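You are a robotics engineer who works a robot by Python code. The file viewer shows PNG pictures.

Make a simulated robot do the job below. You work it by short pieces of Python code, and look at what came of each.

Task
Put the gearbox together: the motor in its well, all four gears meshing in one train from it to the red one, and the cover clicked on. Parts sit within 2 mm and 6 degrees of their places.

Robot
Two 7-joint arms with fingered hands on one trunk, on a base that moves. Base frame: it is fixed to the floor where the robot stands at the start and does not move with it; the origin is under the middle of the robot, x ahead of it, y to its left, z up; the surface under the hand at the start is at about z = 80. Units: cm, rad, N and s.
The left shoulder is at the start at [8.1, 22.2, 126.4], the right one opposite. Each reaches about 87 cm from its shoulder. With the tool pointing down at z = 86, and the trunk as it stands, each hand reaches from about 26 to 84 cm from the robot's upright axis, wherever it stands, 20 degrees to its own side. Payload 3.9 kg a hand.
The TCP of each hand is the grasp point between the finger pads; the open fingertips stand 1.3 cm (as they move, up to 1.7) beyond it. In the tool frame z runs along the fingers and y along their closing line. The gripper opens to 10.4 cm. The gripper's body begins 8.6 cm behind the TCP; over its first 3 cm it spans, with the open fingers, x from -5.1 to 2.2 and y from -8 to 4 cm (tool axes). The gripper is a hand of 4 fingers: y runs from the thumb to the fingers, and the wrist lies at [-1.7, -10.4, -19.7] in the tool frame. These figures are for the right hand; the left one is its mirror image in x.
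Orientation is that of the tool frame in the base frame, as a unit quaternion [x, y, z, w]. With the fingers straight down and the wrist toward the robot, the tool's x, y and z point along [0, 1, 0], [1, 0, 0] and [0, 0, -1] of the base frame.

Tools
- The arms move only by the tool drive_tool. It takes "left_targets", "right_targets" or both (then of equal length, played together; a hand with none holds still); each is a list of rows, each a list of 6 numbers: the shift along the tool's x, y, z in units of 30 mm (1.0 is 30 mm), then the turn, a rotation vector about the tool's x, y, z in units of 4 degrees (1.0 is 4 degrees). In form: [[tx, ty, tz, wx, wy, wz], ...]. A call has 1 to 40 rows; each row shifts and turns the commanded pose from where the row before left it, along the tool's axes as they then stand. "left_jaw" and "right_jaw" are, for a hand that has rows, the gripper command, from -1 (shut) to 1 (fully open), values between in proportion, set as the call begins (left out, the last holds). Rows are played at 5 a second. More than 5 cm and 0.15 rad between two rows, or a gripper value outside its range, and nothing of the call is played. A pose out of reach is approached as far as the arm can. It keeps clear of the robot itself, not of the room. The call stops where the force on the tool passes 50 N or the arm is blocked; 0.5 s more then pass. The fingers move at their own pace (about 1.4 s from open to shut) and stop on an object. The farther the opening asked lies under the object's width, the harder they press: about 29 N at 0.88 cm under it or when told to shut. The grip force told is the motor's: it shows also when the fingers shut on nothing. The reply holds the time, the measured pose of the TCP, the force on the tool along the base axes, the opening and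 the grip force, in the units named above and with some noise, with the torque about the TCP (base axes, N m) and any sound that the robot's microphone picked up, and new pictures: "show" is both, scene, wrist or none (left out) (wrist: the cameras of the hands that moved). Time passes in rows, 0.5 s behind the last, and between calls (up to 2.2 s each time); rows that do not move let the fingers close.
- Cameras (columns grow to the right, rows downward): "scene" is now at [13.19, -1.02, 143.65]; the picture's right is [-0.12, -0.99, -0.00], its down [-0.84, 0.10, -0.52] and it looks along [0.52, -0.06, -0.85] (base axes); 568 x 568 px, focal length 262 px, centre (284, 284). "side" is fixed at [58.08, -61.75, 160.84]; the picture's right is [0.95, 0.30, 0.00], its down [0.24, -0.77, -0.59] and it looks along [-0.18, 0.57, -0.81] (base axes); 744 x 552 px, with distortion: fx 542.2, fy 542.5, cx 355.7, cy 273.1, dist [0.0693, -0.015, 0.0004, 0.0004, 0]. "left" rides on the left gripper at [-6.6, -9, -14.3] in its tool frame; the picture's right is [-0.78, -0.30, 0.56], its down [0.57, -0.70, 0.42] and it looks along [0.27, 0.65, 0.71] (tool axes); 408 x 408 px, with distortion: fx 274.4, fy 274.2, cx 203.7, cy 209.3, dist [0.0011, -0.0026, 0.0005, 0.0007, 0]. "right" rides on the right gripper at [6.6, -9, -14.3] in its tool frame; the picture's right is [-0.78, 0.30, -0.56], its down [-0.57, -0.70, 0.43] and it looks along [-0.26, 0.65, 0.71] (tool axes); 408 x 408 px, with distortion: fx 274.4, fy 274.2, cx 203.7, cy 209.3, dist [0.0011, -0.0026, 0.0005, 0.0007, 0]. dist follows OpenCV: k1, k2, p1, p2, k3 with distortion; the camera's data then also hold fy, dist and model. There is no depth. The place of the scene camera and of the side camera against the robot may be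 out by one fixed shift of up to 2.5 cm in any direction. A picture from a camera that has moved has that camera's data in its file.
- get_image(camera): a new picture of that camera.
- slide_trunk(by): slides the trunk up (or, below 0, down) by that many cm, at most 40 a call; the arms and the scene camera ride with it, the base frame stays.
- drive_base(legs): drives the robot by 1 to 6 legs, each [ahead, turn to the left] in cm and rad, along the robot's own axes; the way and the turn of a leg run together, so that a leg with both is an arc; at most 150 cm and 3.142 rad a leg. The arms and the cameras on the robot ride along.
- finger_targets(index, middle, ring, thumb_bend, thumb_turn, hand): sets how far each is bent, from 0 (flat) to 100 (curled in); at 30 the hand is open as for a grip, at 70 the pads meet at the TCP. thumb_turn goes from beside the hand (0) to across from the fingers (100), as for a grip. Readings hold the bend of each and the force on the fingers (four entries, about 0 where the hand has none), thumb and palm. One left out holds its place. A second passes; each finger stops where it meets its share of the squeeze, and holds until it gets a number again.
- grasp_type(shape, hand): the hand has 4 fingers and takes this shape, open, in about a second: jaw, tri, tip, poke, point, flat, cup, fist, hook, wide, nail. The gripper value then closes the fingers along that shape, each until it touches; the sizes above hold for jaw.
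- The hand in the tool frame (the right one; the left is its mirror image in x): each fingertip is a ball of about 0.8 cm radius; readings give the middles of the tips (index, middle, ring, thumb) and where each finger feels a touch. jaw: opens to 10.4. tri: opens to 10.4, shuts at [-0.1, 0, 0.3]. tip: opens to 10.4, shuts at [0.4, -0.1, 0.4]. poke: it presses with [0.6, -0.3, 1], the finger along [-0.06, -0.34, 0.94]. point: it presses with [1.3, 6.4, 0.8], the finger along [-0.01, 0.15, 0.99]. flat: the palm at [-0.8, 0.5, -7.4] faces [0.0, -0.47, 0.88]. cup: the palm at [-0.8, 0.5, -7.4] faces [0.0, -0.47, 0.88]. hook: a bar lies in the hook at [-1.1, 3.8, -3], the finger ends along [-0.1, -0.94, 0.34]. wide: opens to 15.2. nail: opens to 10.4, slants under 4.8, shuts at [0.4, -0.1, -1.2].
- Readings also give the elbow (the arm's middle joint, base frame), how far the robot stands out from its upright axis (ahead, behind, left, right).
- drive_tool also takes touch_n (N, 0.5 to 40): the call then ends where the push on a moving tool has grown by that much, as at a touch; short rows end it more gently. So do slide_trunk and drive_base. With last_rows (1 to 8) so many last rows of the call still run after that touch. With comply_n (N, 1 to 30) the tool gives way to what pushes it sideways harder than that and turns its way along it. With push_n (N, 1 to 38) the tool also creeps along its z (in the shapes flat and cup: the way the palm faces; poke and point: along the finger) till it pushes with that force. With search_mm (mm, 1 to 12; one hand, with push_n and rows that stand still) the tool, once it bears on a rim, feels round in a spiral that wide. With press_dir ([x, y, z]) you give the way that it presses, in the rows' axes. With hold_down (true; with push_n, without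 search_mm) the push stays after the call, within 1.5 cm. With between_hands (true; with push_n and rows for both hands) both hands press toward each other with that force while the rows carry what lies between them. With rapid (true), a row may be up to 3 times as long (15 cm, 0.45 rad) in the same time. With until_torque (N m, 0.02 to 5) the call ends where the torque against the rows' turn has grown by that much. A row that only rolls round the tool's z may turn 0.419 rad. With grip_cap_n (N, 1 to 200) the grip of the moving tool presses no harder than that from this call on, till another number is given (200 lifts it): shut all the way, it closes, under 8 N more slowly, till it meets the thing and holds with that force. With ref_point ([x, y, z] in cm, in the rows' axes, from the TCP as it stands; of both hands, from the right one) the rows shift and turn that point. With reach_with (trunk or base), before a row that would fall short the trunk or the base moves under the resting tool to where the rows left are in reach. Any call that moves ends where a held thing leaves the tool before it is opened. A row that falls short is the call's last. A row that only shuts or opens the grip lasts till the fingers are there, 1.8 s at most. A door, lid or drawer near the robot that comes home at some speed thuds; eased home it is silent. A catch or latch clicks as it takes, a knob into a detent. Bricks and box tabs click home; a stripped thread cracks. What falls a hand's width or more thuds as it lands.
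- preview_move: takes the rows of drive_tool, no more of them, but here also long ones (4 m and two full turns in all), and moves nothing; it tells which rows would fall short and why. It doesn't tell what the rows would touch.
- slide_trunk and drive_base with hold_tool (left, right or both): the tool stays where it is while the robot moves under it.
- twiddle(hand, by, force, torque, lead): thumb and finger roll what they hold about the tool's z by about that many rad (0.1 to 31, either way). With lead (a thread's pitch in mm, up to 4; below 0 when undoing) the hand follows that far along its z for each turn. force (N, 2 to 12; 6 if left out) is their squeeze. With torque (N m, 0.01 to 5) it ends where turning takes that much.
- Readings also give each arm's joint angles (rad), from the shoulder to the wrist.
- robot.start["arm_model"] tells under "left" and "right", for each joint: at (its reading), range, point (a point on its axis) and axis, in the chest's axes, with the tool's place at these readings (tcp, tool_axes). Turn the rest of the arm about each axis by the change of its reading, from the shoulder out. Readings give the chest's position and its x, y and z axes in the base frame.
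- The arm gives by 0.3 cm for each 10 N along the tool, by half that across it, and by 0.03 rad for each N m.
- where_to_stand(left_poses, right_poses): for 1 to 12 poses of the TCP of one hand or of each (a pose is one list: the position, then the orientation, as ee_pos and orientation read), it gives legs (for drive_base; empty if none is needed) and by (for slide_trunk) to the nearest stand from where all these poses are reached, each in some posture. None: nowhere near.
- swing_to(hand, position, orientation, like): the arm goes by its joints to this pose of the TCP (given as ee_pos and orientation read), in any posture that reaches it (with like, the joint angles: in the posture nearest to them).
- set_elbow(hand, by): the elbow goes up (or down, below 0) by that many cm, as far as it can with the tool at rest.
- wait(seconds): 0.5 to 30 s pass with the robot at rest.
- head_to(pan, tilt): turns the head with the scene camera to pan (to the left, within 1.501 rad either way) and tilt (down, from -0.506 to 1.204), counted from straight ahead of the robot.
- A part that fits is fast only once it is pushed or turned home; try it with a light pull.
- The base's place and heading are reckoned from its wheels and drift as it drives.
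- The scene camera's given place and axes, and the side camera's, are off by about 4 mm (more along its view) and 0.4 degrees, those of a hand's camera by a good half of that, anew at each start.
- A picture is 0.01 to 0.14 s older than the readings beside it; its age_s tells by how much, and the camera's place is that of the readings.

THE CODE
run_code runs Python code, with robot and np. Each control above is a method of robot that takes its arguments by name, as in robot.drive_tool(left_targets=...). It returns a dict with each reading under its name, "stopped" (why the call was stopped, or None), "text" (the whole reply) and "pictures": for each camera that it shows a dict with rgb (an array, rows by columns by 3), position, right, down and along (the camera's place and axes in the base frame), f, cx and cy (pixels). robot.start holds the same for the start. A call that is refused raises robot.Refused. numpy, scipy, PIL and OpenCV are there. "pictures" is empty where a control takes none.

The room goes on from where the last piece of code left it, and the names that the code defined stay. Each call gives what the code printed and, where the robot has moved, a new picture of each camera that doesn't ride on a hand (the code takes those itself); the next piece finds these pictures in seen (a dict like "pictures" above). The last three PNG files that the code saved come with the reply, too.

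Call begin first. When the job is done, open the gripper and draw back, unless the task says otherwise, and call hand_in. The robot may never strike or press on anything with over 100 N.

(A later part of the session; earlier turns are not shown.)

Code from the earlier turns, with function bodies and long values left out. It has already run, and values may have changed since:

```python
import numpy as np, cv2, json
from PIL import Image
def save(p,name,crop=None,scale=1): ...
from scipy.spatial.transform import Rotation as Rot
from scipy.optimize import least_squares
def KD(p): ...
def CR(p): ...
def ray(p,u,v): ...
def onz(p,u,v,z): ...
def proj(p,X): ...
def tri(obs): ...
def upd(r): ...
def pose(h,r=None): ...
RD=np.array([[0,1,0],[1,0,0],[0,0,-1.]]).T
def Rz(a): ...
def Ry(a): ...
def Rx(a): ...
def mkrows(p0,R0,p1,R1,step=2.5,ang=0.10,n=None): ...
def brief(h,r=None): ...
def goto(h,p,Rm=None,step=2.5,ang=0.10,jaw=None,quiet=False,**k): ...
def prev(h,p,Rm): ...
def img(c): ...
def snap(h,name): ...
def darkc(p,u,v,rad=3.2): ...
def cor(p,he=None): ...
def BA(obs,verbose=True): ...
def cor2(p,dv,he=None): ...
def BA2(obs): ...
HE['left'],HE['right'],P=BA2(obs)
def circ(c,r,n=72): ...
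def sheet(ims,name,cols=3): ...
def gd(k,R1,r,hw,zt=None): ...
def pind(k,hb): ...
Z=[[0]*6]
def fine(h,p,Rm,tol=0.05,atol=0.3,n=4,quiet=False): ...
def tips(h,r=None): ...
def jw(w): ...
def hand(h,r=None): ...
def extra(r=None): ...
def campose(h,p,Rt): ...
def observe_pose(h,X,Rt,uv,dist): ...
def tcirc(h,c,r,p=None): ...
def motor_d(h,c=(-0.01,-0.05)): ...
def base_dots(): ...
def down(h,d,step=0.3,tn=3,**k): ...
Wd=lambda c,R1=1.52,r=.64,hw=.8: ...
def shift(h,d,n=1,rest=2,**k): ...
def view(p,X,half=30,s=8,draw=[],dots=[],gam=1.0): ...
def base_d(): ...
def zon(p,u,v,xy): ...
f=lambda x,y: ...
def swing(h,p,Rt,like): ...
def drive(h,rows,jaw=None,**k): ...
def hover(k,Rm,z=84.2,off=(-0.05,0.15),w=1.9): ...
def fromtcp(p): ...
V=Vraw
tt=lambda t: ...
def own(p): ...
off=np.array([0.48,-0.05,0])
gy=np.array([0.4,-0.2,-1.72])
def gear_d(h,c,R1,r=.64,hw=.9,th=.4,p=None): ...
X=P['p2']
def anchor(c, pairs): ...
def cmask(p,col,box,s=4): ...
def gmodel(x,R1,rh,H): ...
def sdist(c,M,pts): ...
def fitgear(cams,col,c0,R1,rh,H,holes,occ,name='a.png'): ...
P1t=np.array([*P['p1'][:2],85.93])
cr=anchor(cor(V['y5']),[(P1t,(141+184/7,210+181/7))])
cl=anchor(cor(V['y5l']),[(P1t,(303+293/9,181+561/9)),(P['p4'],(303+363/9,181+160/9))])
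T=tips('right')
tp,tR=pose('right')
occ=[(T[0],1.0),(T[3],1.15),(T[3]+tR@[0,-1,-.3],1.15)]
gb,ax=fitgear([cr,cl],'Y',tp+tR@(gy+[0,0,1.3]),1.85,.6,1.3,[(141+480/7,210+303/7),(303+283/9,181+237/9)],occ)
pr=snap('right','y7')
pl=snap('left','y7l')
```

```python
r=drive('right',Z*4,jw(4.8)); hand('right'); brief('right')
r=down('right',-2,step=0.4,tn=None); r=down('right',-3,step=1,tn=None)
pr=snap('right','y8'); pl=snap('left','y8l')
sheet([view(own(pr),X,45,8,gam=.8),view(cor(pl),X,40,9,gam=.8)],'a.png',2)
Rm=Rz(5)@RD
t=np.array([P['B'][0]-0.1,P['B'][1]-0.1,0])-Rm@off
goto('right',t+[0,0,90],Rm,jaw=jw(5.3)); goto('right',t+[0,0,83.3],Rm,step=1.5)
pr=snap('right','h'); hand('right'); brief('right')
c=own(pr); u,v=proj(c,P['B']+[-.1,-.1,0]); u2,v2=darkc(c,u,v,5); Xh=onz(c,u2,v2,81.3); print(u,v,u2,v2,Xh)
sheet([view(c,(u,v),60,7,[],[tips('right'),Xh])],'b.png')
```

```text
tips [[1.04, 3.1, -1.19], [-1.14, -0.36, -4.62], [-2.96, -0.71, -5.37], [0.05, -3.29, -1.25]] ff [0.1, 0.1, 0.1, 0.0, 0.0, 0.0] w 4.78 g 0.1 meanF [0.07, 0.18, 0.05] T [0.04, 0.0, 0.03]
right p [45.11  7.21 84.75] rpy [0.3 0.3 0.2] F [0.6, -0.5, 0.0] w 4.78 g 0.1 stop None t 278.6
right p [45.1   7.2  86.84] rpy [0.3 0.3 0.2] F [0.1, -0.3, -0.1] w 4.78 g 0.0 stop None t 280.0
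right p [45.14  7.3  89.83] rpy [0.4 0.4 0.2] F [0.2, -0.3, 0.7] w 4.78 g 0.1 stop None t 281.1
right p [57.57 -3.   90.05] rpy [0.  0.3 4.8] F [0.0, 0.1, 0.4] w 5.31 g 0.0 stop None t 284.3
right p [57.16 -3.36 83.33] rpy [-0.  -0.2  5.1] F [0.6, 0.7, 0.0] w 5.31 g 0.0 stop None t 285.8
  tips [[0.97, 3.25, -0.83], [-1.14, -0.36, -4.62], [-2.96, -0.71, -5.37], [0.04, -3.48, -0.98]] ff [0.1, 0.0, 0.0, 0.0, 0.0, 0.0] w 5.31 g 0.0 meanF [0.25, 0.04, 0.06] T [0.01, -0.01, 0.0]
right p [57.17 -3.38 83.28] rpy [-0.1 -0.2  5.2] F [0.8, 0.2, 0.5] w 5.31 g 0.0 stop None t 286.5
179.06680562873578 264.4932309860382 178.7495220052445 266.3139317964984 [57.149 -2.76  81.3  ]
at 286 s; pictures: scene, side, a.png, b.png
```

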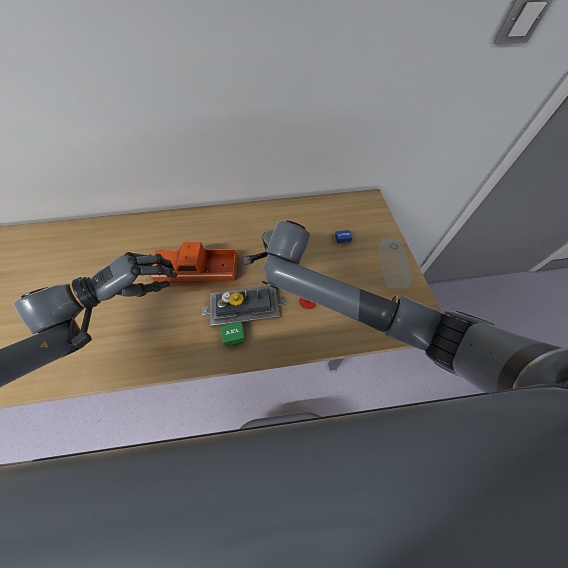

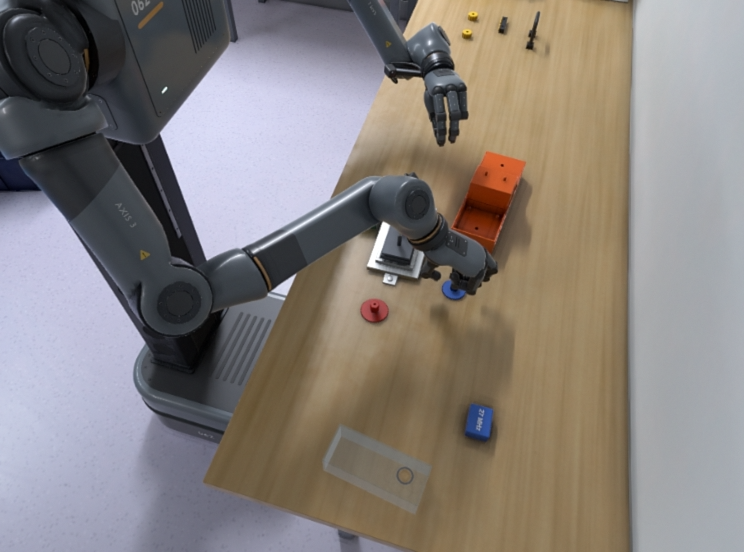

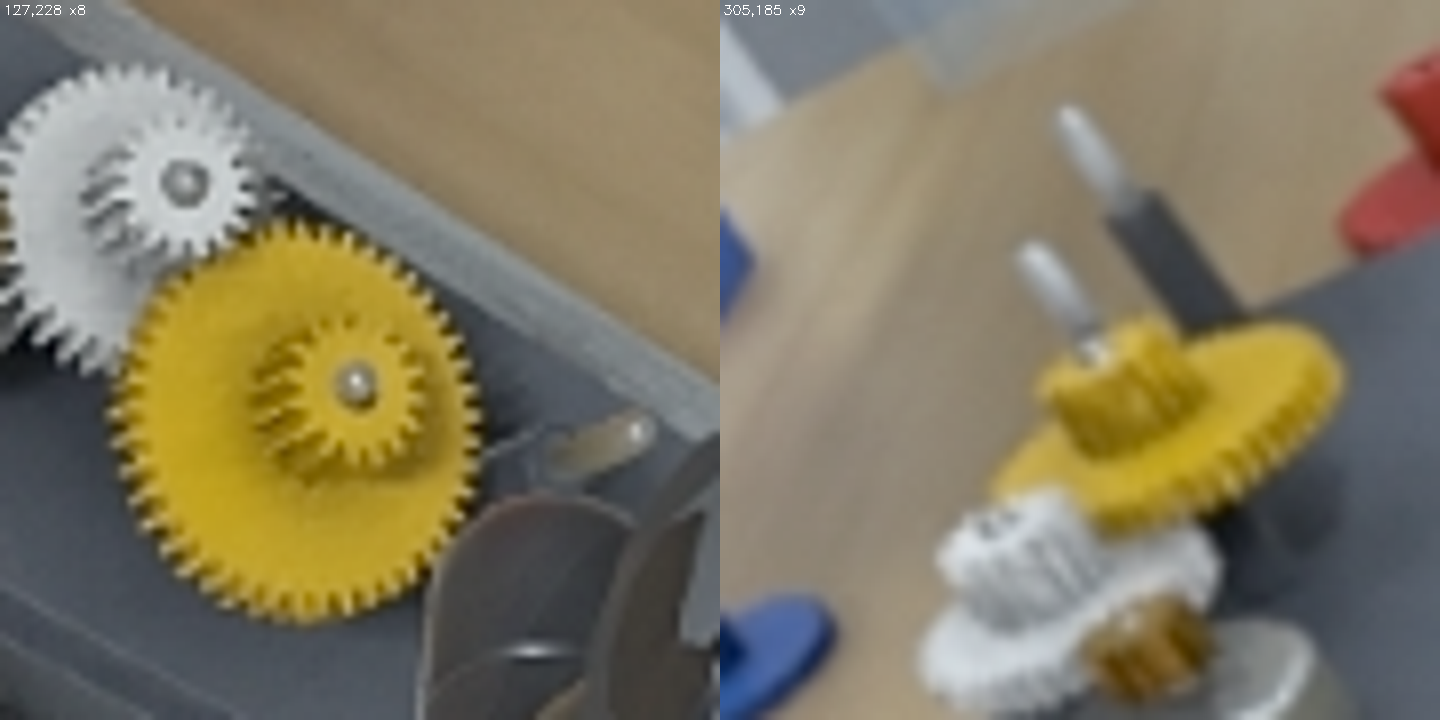

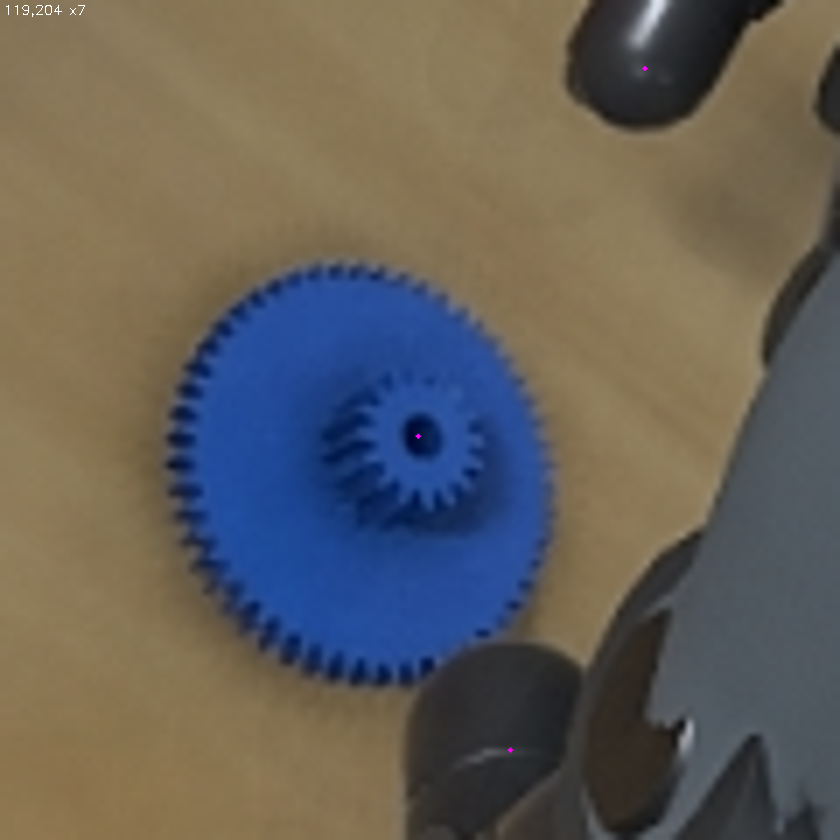

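```python
r=drive('right',Z*3,jw(4.8)); hand('right')
Xh=onz(c,119+422/7,204+437/7,81.3)
t=np.array([Xh[0],Xh[1],0])-Rm@np.array([0.45,-0.08,0])
p0,R0=pose('right')
r=drive('right',mkrows(p0,R0,t+[0,0,80.7],Rm,0.4),touch_n=2); brief('right'); print('want',t)
p0,R0=pose('right')
r=drive('right',mkrows(p0,R0,t+[0,0,79.7],Rm,0.15),touch_n=1.5); brief('right'); hand('right')
pr0=snap('right','h'); c=own(pr0); u,v=proj(c,Xh); u2,v2=darkc(c,u,v,6); Xh2=onz(c,u2,v2,81.3); tp,tR=pose('right'); print('gear in tool',tR.T@(Xh2-tp))
sheet([view(c,(u,v),60,7,[],[tips('right'),Xh2])],'b.png')
```

```text
tips [[0.96, 3.13, -1.25], [-1.14, -0.36, -4.62], [-2.96, -0.71, -5.37], [-0.03, -3.19, -1.25]] ff [0.0, 0.1, 0.0, 0.0, 0.0, 0.1] w 4.85 g 0.1 meanF [0.26, -0.02, 0.18] T [0.02, 0.0, 0.0]
right p [57.33 -3.27 80.52] rpy [-0.  -0.3  5.2] F [-0.3, 0.3, 1.0] w 4.85 g 0.0 stop None t 289.2
want [57.286 -3.24   0.   ]
right p [57.28 -3.22 79.88] rpy [0.  0.2 4.8] F [-0.2, 0.3, -0.4] w 4.85 g 0.1 stop None t 290.7
  tips [[0.96, 3.13, -1.25], [-1.14, -0.36, -4.62], [-2.96, -0.71, -5.37], [0.03, -3.36, -1.17]] ff [0.0, 0.0, 0.0, 0.0, 0.1, 0.0] w 4.85 g 0.1 meanF None T [0.02, -0.04, -0.01]
gear in tool [ 0.464  0.017 -1.42 ]
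at 291 s; pictures: scene, side, b.png
```

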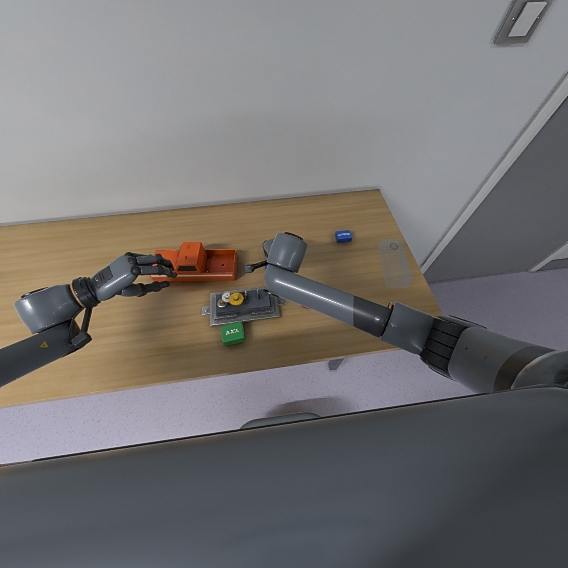

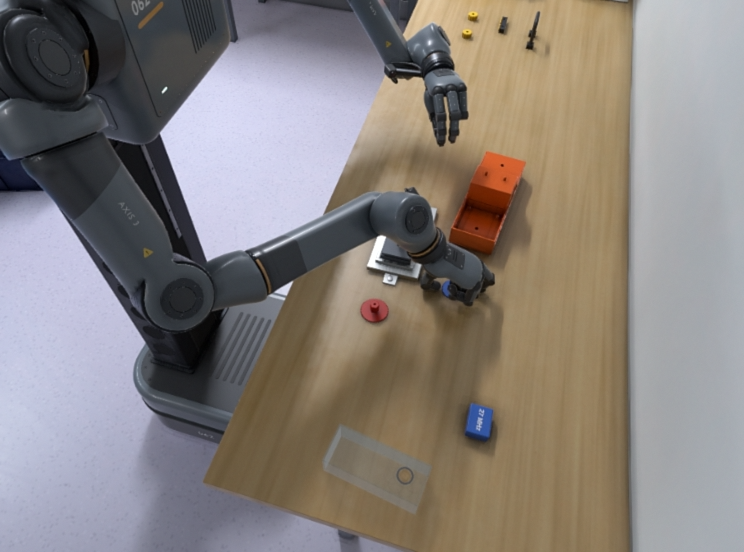

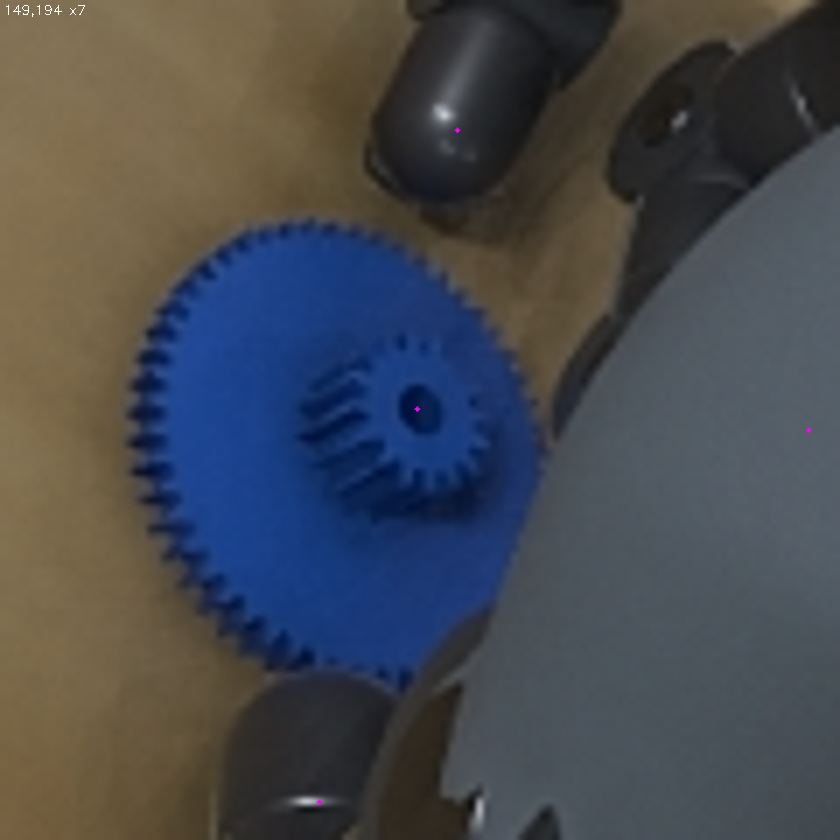

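```python
r=drive('right',Z*4,push_n=3); brief('right'); hand('right'); extra()
r=drive('right',Z*5,-1,grip_cap_n=5,push_n=3); brief('right'); hand('right'); extra()
pr0=snap('right','b_2'); hand('right')
r=down('right',-0.8,step=0.4,tn=None); hand('right'); extra()
pr=snap('right','b_3'); hand('right')
upd(robot.wait(seconds=4)); pr2=snap('right','b_4'); hand('right'); extra(); brief('right')
sheet([view(own(p),(200,257),48,5,[],[]) for p in (pr0,pr,pr2)],'a.png')
```

```text
right p [57.21 -3.23 79.56] rpy [0.1 0.1 4.9] F [-0.1, -0.4, 3.3] w 4.81 g 0.1 stop None t 292.4
  tips [[0.96, 3.13, -1.25], [-1.14, -0.36, -4.62], [-2.96, -0.71, -5.37], [0.04, -3.27, -1.27]] ff [0.8, 0.0, 0.1, 0.1, 2.8, 0.0] w 4.81 g 0.1 meanF [-0.05, -0.21, 1.76] T [0.0, 0.05, 0.05]
  > right_touch: [[1.44, 2.65, -0.35], -, -, [0.65, -2.7, -0.35]]
right p [57.22 -3.21 79.6 ] rpy [0.2 0.2 4.9] F [0.4, 1.4, 3.3] w 3.56 g 5.1 stop None t 293.9
  tips [[0.88, 2.41, -1.15], [-1.08, -0.41, -5.18], [-2.98, -0.69, -5.91], [-0.07, -2.75, -1.3]] ff [4.3, 0.0, 0.0, 0.0, 4.6, 0.0] w 3.56 g 5.1 meanF [0.15, 0.01, 2.34] T [0.0, 0.01, 0.04]
  > right_touch: [[0.93, 1.9, -0.68], -, -, [-0.03, -1.94, -0.59]]
  tips [[0.88, 2.41, -1.15], [-1.16, -0.49, -5.68], [-3.0, -0.64, -6.35], [0.01, -2.61, -1.33]] ff [4.7, 0.0, 0.0, 0.1, 5.0, 0.0] w 3.56 g 5.4 meanF [-0.28, -0.12, 3.33] T [0.04, -0.02, -0.07]
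right p [57.33 -3.26 80.22] rpy [0.1 0.2 4.9] F [1.3, -0.4, 0.1] w 3.43 g 5.0 stop None t 295.4
  tips [[0.89, 2.35, -1.2], [-1.04, -0.31, -5.64], [-3.0, -0.64, -6.35], [0.01, -2.61, -1.33]] ff [3.8, 0.1, 0.1, 0.0, 3.8, 0.1] w 3.43 g 5.0 meanF None T [0.01, 0.0, -0.01]
  > right_touch: [[0.94, 1.88, -0.42], -, -, [-0.07, -2.09, -0.46]]
  tips [[0.89, 2.35, -1.2], [-1.04, -0.31, -5.64], [-2.92, -0.4, -6.33], [0.01, -2.61, -1.33]] ff [4.2, 0.0, 0.0, 0.0, 4.3, 0.0] w 3.4 g 4.6 meanF [-0.15, 0.16, -0.42] T [0.05, 0.04, -0.05]
  tips [[0.89, 2.35, -1.2], [-1.04, -0.31, -5.64], [-2.92, -0.4, -6.33], [0.01, -2.61, -1.33]] ff [4.2, 0.0, 0.0, 0.1, 4.2, 0.0] w 3.4 g 5.3 meanF [0.04, -0.25, -0.14] T [0.0, -0.01, 0.0]
  > right_touch: [[0.92, 1.85, -0.52], -, -, [-0.11, -2.0, -0.52]]
right p [57.36 -3.25 80.23] rpy [0.1 0.1 4.9] F [0.4, -0.2, 0.1] w 3.4 g 5.3 stop None t 300.8
at 301 s; pictures: scene, side, a.png
```

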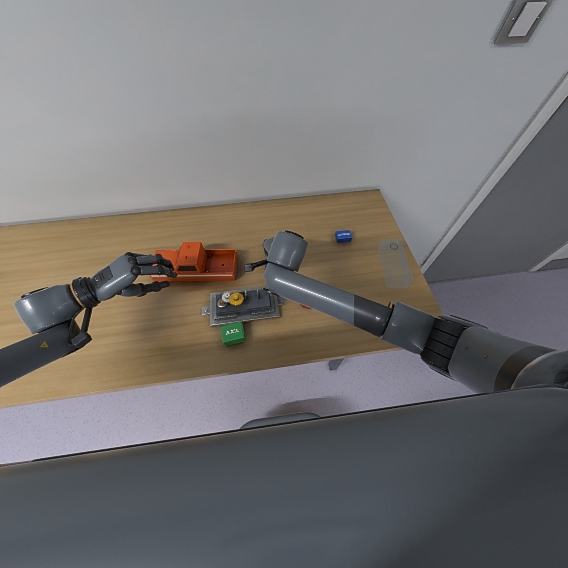

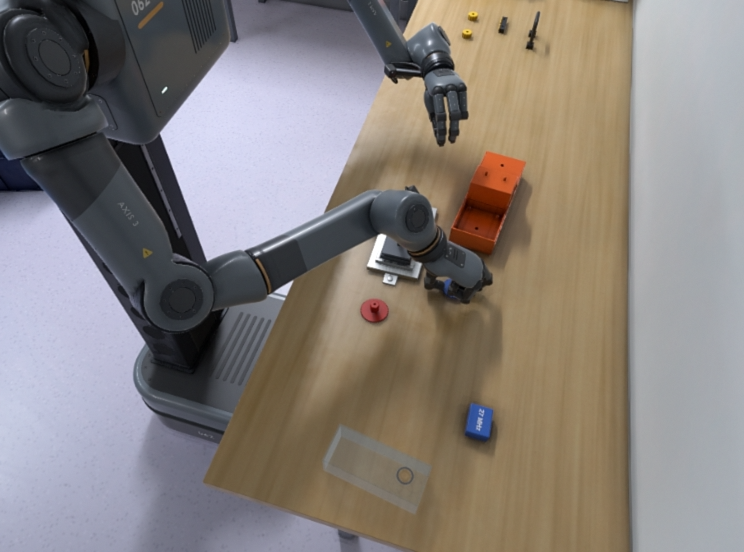

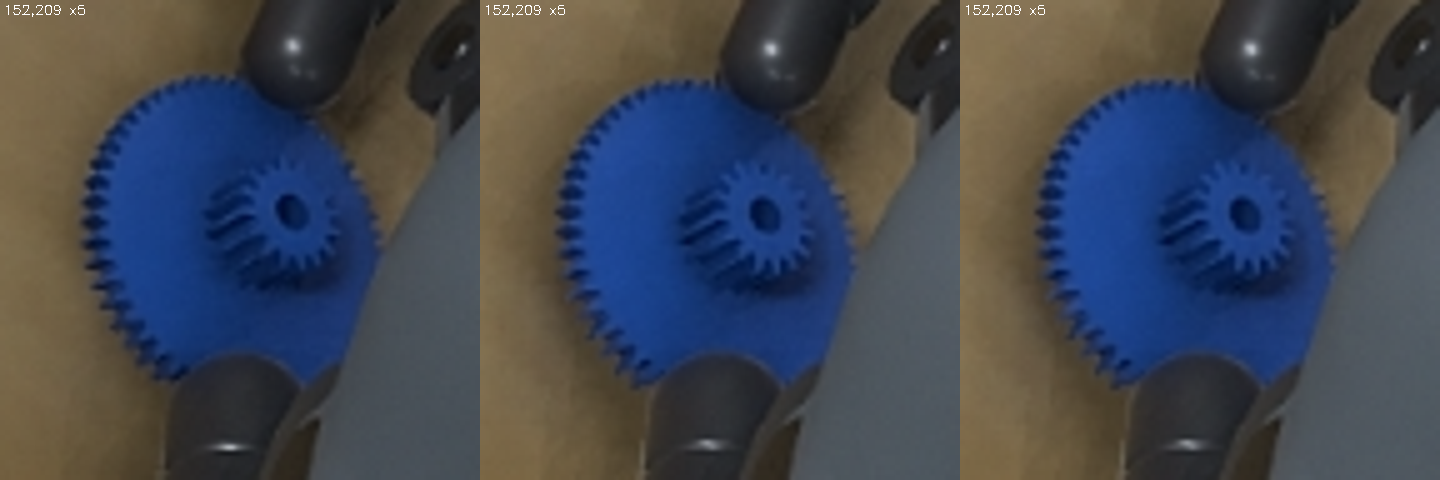

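```python
r=down('right',-3,step=0.8,tn=None); r=down('right',-7.5,step=1.5,tn=None); hand('right')
Rm=RD.copy(); t=np.array([45.885,4.56,0])
goto('right',t+[0,0,90.7],Rm,step=1.5); goto('right',t+[0,0,88.4],Rm,step=0.8); goto('right',t+[0,0,87.5],Rm,step=0.3)
pr=snap('right','b_5'); pl=snap('left','b_5l'); brief('right'); hand('right'); extra()
X=P['p3']
sheet([view(cor(pr),X+[-.5,1,0],50,7,[],base_dots(),0.7),view(cor(pl),X+[0,0,.5],40,9,[],base_dots(),0.7)],'a.png',2)
```

```text
right p [57.09 -3.34 83.3 ] rpy [0.1 0.1 4.9] F [-0.4, 0.5, -0.5] w 3.43 g 5.0 stop None t 302.1
right p [57.36 -3.18 91.  ] rpy [0.1 0.1 4.9] F [0.7, 0.6, -0.1] w 3.43 g 5.1 stop None t 303.5
  tips [[0.89, 2.35, -1.2], [-1.04, -0.31, -5.64], [-2.92, -0.4, -6.33], [0.01, -2.61, -1.33]] ff [4.1, 0.1, 0.0, 0.0, 4.2, 0.1] w 3.43 g 5.1 meanF None T [0.0, -0.01, 0.0]
right p [46.09  4.4  90.47] rpy [-0.   0.2 -0.2] F [0.2, 0.2, 0.2] w 3.43 g 4.8 stop None t 305.9
right p [45.78  4.62 88.16] rpy [-0.1  0.2 -0.2] F [0.3, 0.2, 0.7] w 3.43 g 4.6 stop None t 306.9
right p [45.76  4.66 87.61] rpy [-0.2 -0.3  0.3] F [0.1, 0.0, -0.1] w 3.43 g 5.0 stop None t 307.9
right p [45.79  4.69 87.62] rpy [-0.2 -0.3  0.3] F [-0.7, -0.4, 0.6] w 3.43 g 5.5 stop None t 309.3
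  tips [[0.89, 2.35, -1.2], [-1.04, -0.31, -5.64], [-2.92, -0.4, -6.33], [0.01, -2.61, -1.33]] ff [4.2, 0.1, 0.0, 0.1, 4.2, 0.0] w 3.43 g 5.5 meanF [-0.12, -0.39, 0.19] T [0.03, 0.03, -0.04]
  > right_touch: [[0.94, 1.83, -0.51], -, -, [-0.12, -1.99, -0.47]]
at 309 s; pictures: scene, side, a.png
```

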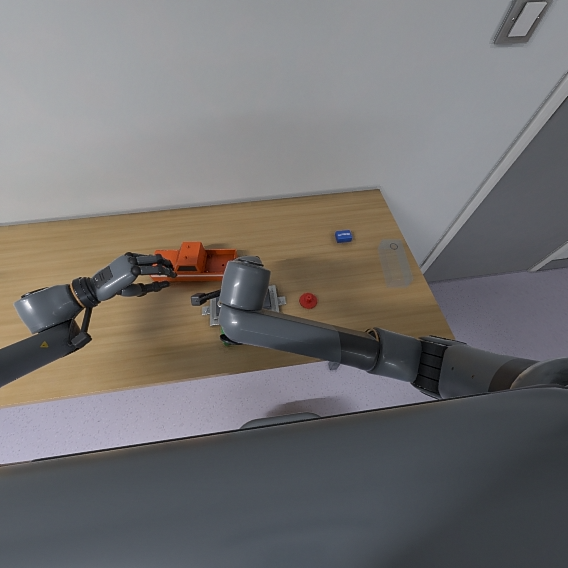

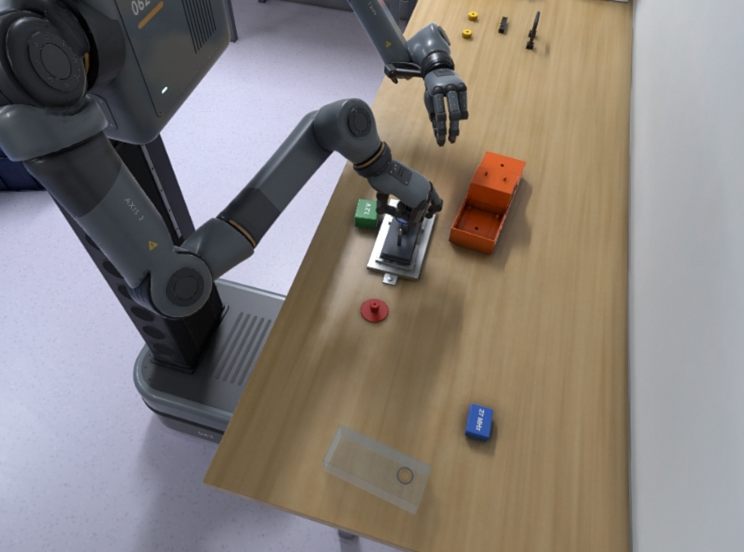

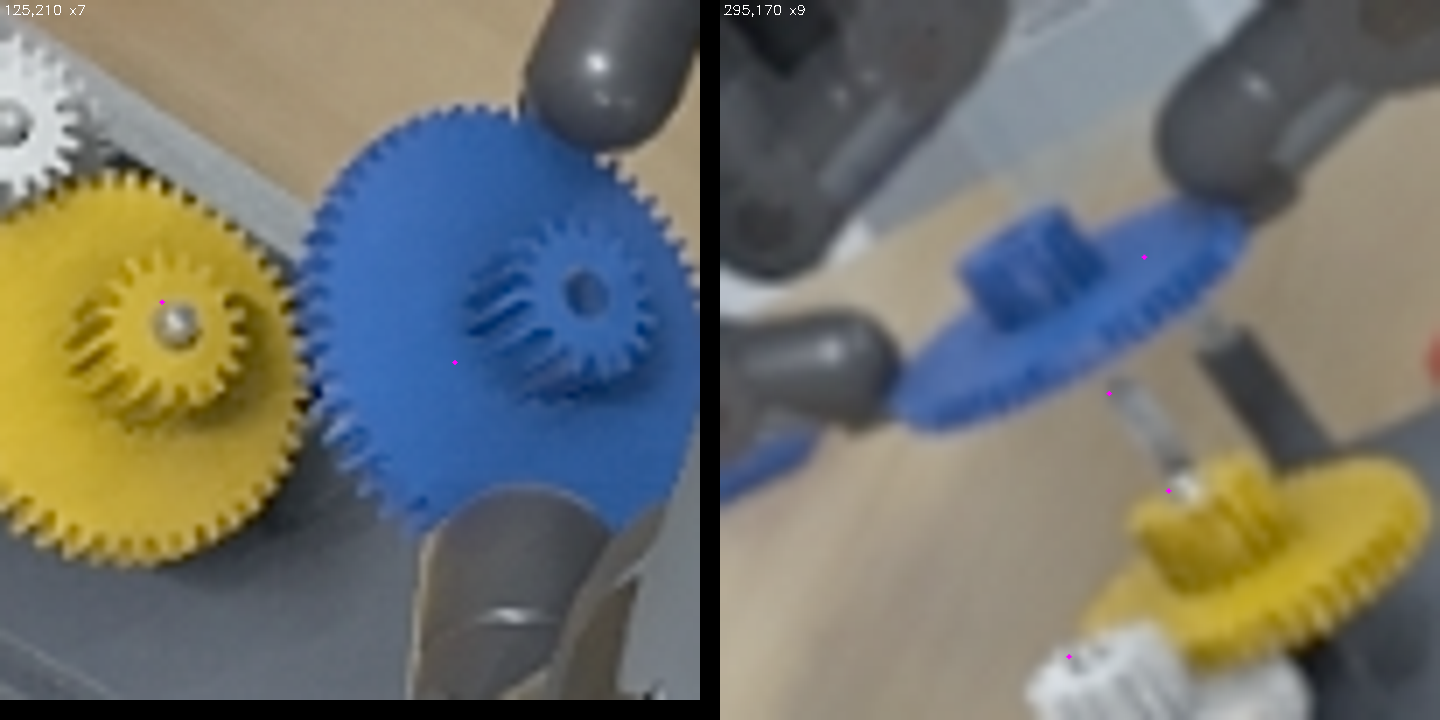

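```python
P2t=np.array([*P['p2'][:2],86.40])
cr=anchor(cor(V['b_5']),[(P1t,(125+9/7,210+124/7)),(P2t,(125+178/7,210+324/7))])
cl=anchor(cor(V['b_5l']),[(P1t,(295+364/9,170+657/9)),(P2t,(295+463/9,170+486/9)),(P['p3'],(295+400/9,170+390/9))])
T=tips('right'); tp,tR=pose('right')
occ=[(T[0],1.0),(T[3],1.15),(T[3]+tR@[0,-1,-.3],1.15)]
gb,ax=fitgear([cr,cl],'B',tp+tR@np.array([.5,0.1,-.25]),2.2,.6,1.3,[(125+586/7,210+294/7),(295+288/9,170+238/9)],occ)
print('pin',P['p3'],'bottom in tool',tR.T@(gb-tp))
```

```text
anchor [-0.003  0.002 -0.002  0.013  0.185  0.065] res px [-0.06  -0.166  0.033  0.126]
anchor [ 0.     0.002 -0.001  0.061  0.035 -0.016] res px [ 0.023 -0.094 -0.014  0.347 -0.03  -0.252]
bottom [45.982  5.436 87.888] axis [-0.024 -0.022  0.999] tilt deg 1.8698624064337113 dr -0.19117733546910914
pin [46.025  5.122 86.926] bottom in tool [ 0.744  0.198 -0.269]
at 309 s; pictures: a.png
```

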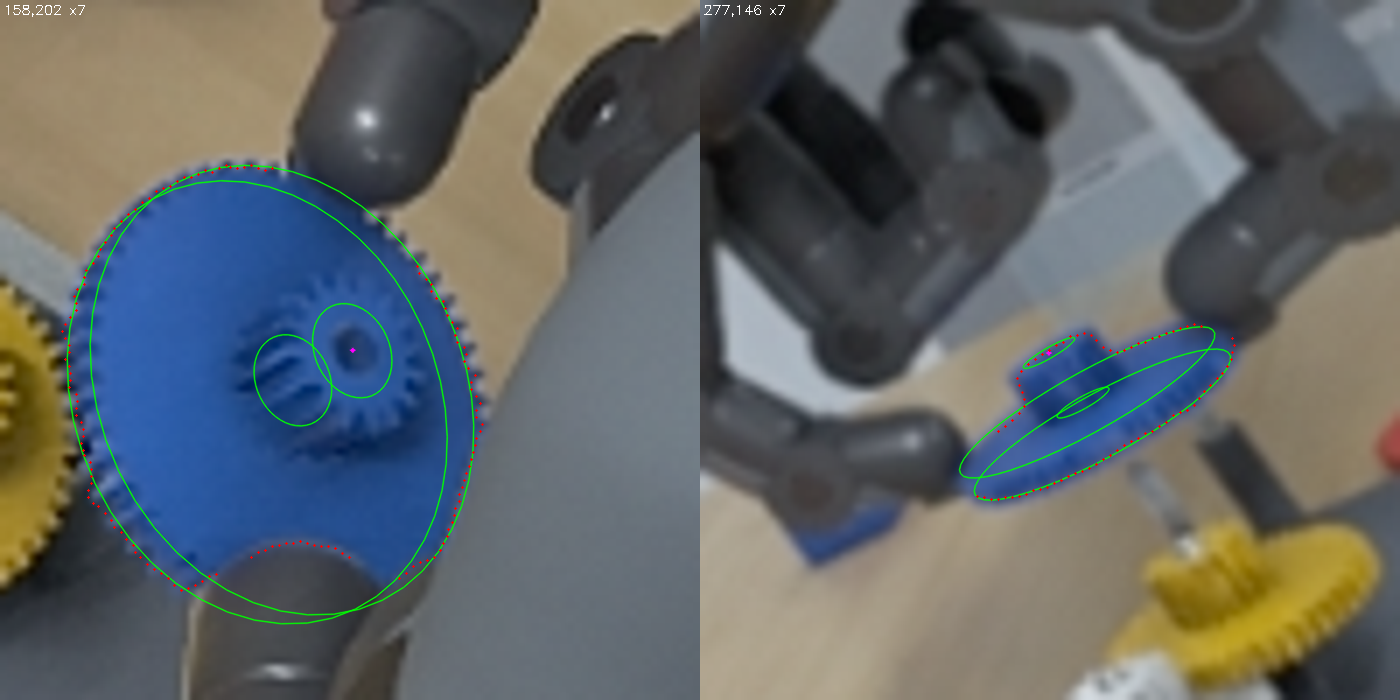

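```python
def track(p0,uv,p1,guess,hw=5,sr=7,s=4):
    def crop(p,u,v,h):
        g=np.asarray(p['rgb']).astype(np.float32); n=2*h*s
        M=np.array([[1/s,0,u-h+0.5/s-0.5],[0,1/s,v-h+0.5/s-0.5]]); return cv2.warpAffine(g,M,(n,n),flags=cv2.INTER_CUBIC|cv2.WARP_INVERSE_MAP)
    T_=crop(p0,*uv,hw); I=crop(p1,*guess,hw+sr); m=cv2.matchTemplate(I,T_,cv2.TM_CCOEFF_NORMED); _,mx,_,loc=cv2.minMaxLoc(m)
    return (guess[0]-sr+loc[0]/s,guess[1]-sr+loc[1]/s),mx
def retrack(p0,pairs,p1):
    out=[]
    for Xl,uv in pairs:
        g=np.array(uv)+proj(cor(p1),Xl)-proj(cor(p0),Xl); q,mx=track(p0,uv,p1,g); print('  track',np.round(q,2),round(mx,2))
        if mx>0.8: out.append((Xl,q))
    return out
LR=[(P1t,(125+9/7,210+124/7)),(P2t,(125+178/7,210+324/7))]; LL=[(P1t,(295+364/9,170+657/9)),(P2t,(295+463/9,170+486/9))]
HR=(125+586/7,210+294/7); HL=(295+288/9,170+238/9); top0=gb+1.3*ax; tp0=tp.copy()
def remeasure(ref_r,ref_l,col,R1,rh,H,gt):
    pr=snap('right','t1'); pl=snap('left','t2'); tp,tR=pose('right'); T=tips('right')
    cr=anchor(cor(pr),retrack(V[ref_r],LR,pr)); cl=anchor(cor(pl),retrack(V[ref_l],LL,pl))
    hr_,m1=track(V[ref_r],HR,pr,HR,7); hl_,m2=track(V[ref_l],HL,pl,proj(cl,top0+tp-tp0),7); print(hr_,m1,hl_,m2)
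    occ=[(T[0],1.0),(T[3],1.15),(T[3]+tR@[0,-1,-.3],1.15)]
    return fitgear([cr,cl],col,tp+tR@np.array(gt),R1,rh,H,[hr_,hl_],occ)
shift('right',[0.04,-0.28,-0.4],3)
gb,ax=remeasure('b_5','b_5l','B',2.2,.7,1.3,[.6,.15,-.25]); print(gb-P['p3']); brief('right')
```

```text
right p [45.91  4.38 87.36] rpy [-0.2 -0.3  0.3] F [0.0, 0.6, 0.8] w 3.43 g 4.6 stop None t 310.5
  track [124.74 223.38] 0.95
  track [149.18 252.19] 0.97
anchor [-0.003  0.001 -0.002  0.065  0.139  0.114] res px [-0.049 -0.188  0.041  0.14 ]
  track [335.45 243.  ] 1.0
  track [346.44 224.  ] 0.99
anchor [ 0.001  0.002 -0.001  0.068 -0.009 -0.005] res px [ 0.008 -0.192 -0.021  0.211]
(208.71428571428572, 252.0) 0.9916351437568665 (np.float64(329.34011485439703), np.float64(197.9442328674014)) 0.9813941717147827
bottom [45.984  5.15  87.532] axis [-0.021 -0.024  0.999] tilt deg 1.8196191019763241 dr -0.16857384095919895
[-0.041  0.027  0.606]
right p [45.92  4.4  87.38] rpy [-0.2 -0.3  0.3] F [0.6, 0.5, 0.0] w 3.43 g 5.0 stop None t 311.9
at 312 s; pictures: scene, side, a.png
```

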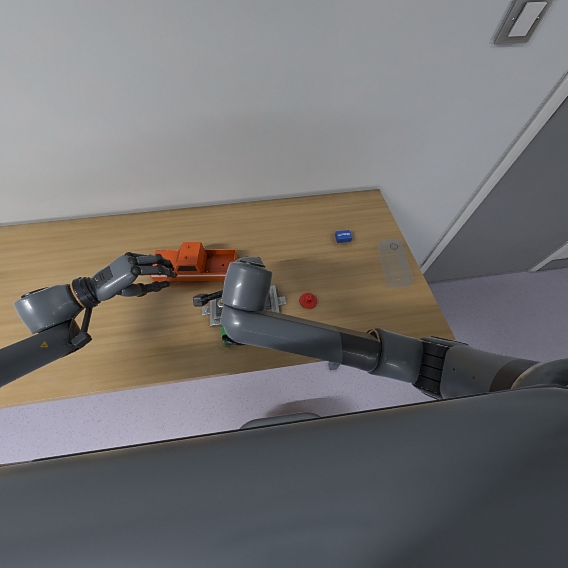

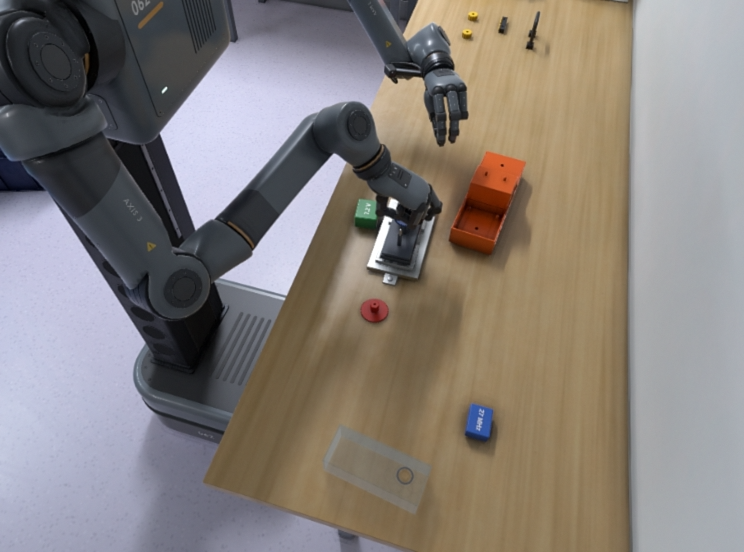

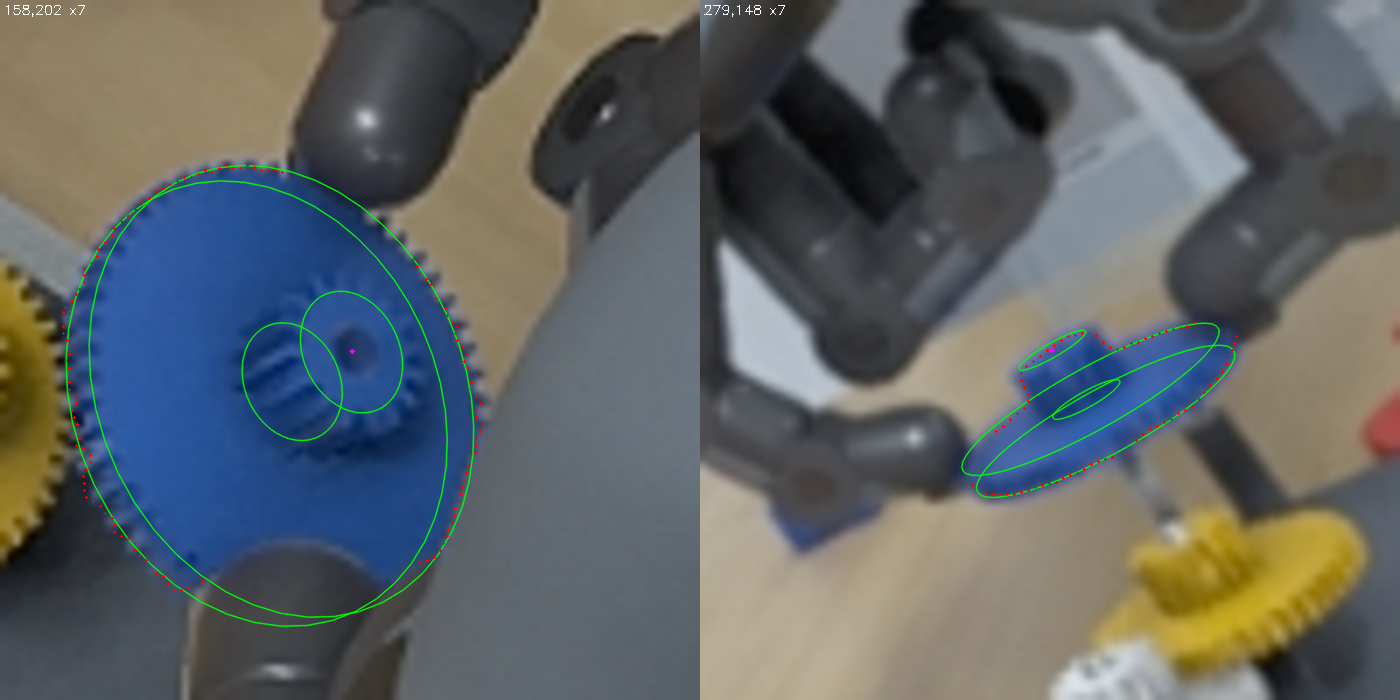

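```python
r=down('right',1.0,step=0.1,tn=1.8); hand('right')
if not r['stopped']:
    r=down('right',1.3,step=0.08,tn=1.8); hand('right'); extra()
pr=snap('right','t1'); pl=snap('left','t2'); brief('right'); hand('right')
sheet([view(own(pr),X,50,7,gam=.8),view(cor(pl),X+[0,0,.5],40,9,gam=.8)],'a.png',2)
```

```text
right p [45.75  4.37 86.75] rpy [-0.2 -0.3  0.3] F [-0.5, -0.3, 1.0] w 3.43 g 4.9 stop stopped in row 8 (right hand): the force on the tool changed by as much as was asked; the commanded pose now lies on the row's line, as far along as the tool got t 313.9
  tips [[0.89, 2.35, -1.2], [-1.04, -0.31, -5.64], [-2.92, -0.4, -6.33], [0.01, -2.61, -1.33]] ff [4.6, 0.0, 0.1, 0.0, 4.6, 0.1] w 3.43 g 4.9 meanF None T [0.01, 0.0, 0.02]
right p [45.75  4.37 86.75] rpy [-0.2 -0.3  0.3] F [-0.6, -0.3, 0.9] w 3.43 g 4.9 stop None t 315.3
  tips [[0.89, 2.35, -1.2], [-1.04, -0.31, -5.64], [-2.92, -0.4, -6.33], [0.01, -2.61, -1.33]] ff [4.6, 0.1, 0.0, 0.0, 4.6, 0.0] w 3.43 g 4.9 meanF [-0.1, 0.05, 0.54] T [0.0, -0.01, 0.01]
at 315 s; pictures: scene, side, a.png
```

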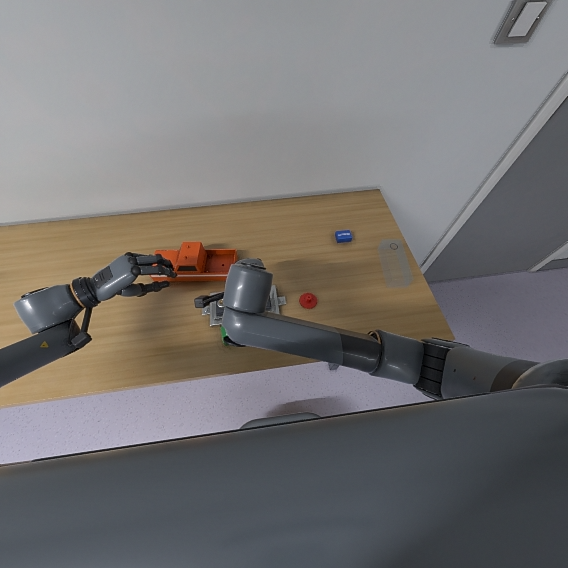

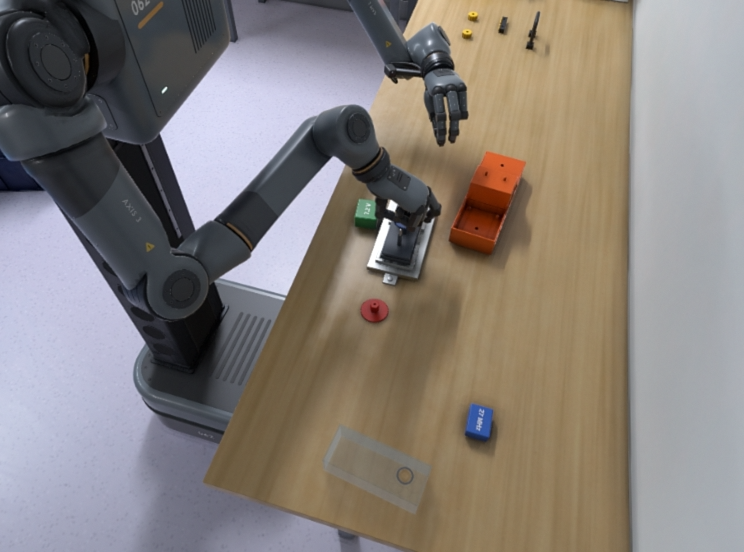

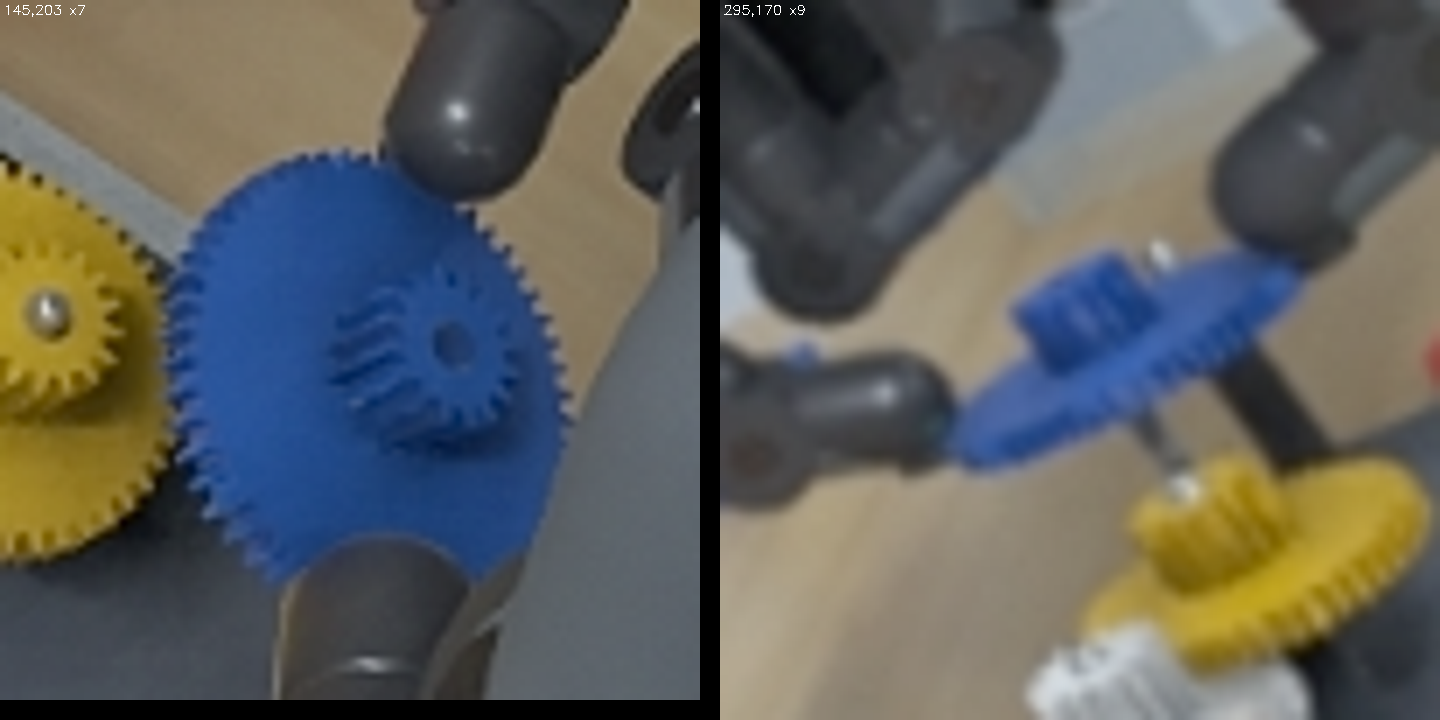

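```python
gb,ax=remeasure('b_5','b_5l','B',2.2,.7,1.3,[.6,.15,-.25]); print(gb-P['p3']); brief('right')
```

```text
track [127.09 218.51] 0.95
  track [152.2  247.75] 0.96
anchor [-0.002 -0.    -0.001  0.021  0.041  0.099] res px [-0.035 -0.164  0.041  0.14 ]
  track [335.35 243.1 ] 0.98
  track [346.35 224.1 ] 0.96
anchor [ 0.001  0.002 -0.001  0.068 -0.009 -0.005] res px [ 0.008 -0.192 -0.021  0.211]
(209.71428571428572, 252.25) 0.9509522318840027 (np.float64(333.3077635414582), np.float64(201.49714681881747)) 0.9649019241333008
bottom [45.918  5.048 86.995] axis [-0.003 -0.096  0.995] tilt deg 5.531551708348919 dr -0.1376537872276807
[-0.107 -0.074  0.069]
right p [45.75  4.37 86.75] rpy [-0.2 -0.3  0.3] F [-0.7, -0.3, 0.1] w 3.43 g 5.1 stop None t 316.7
at 317 s; pictures: scene, side, a.png
```

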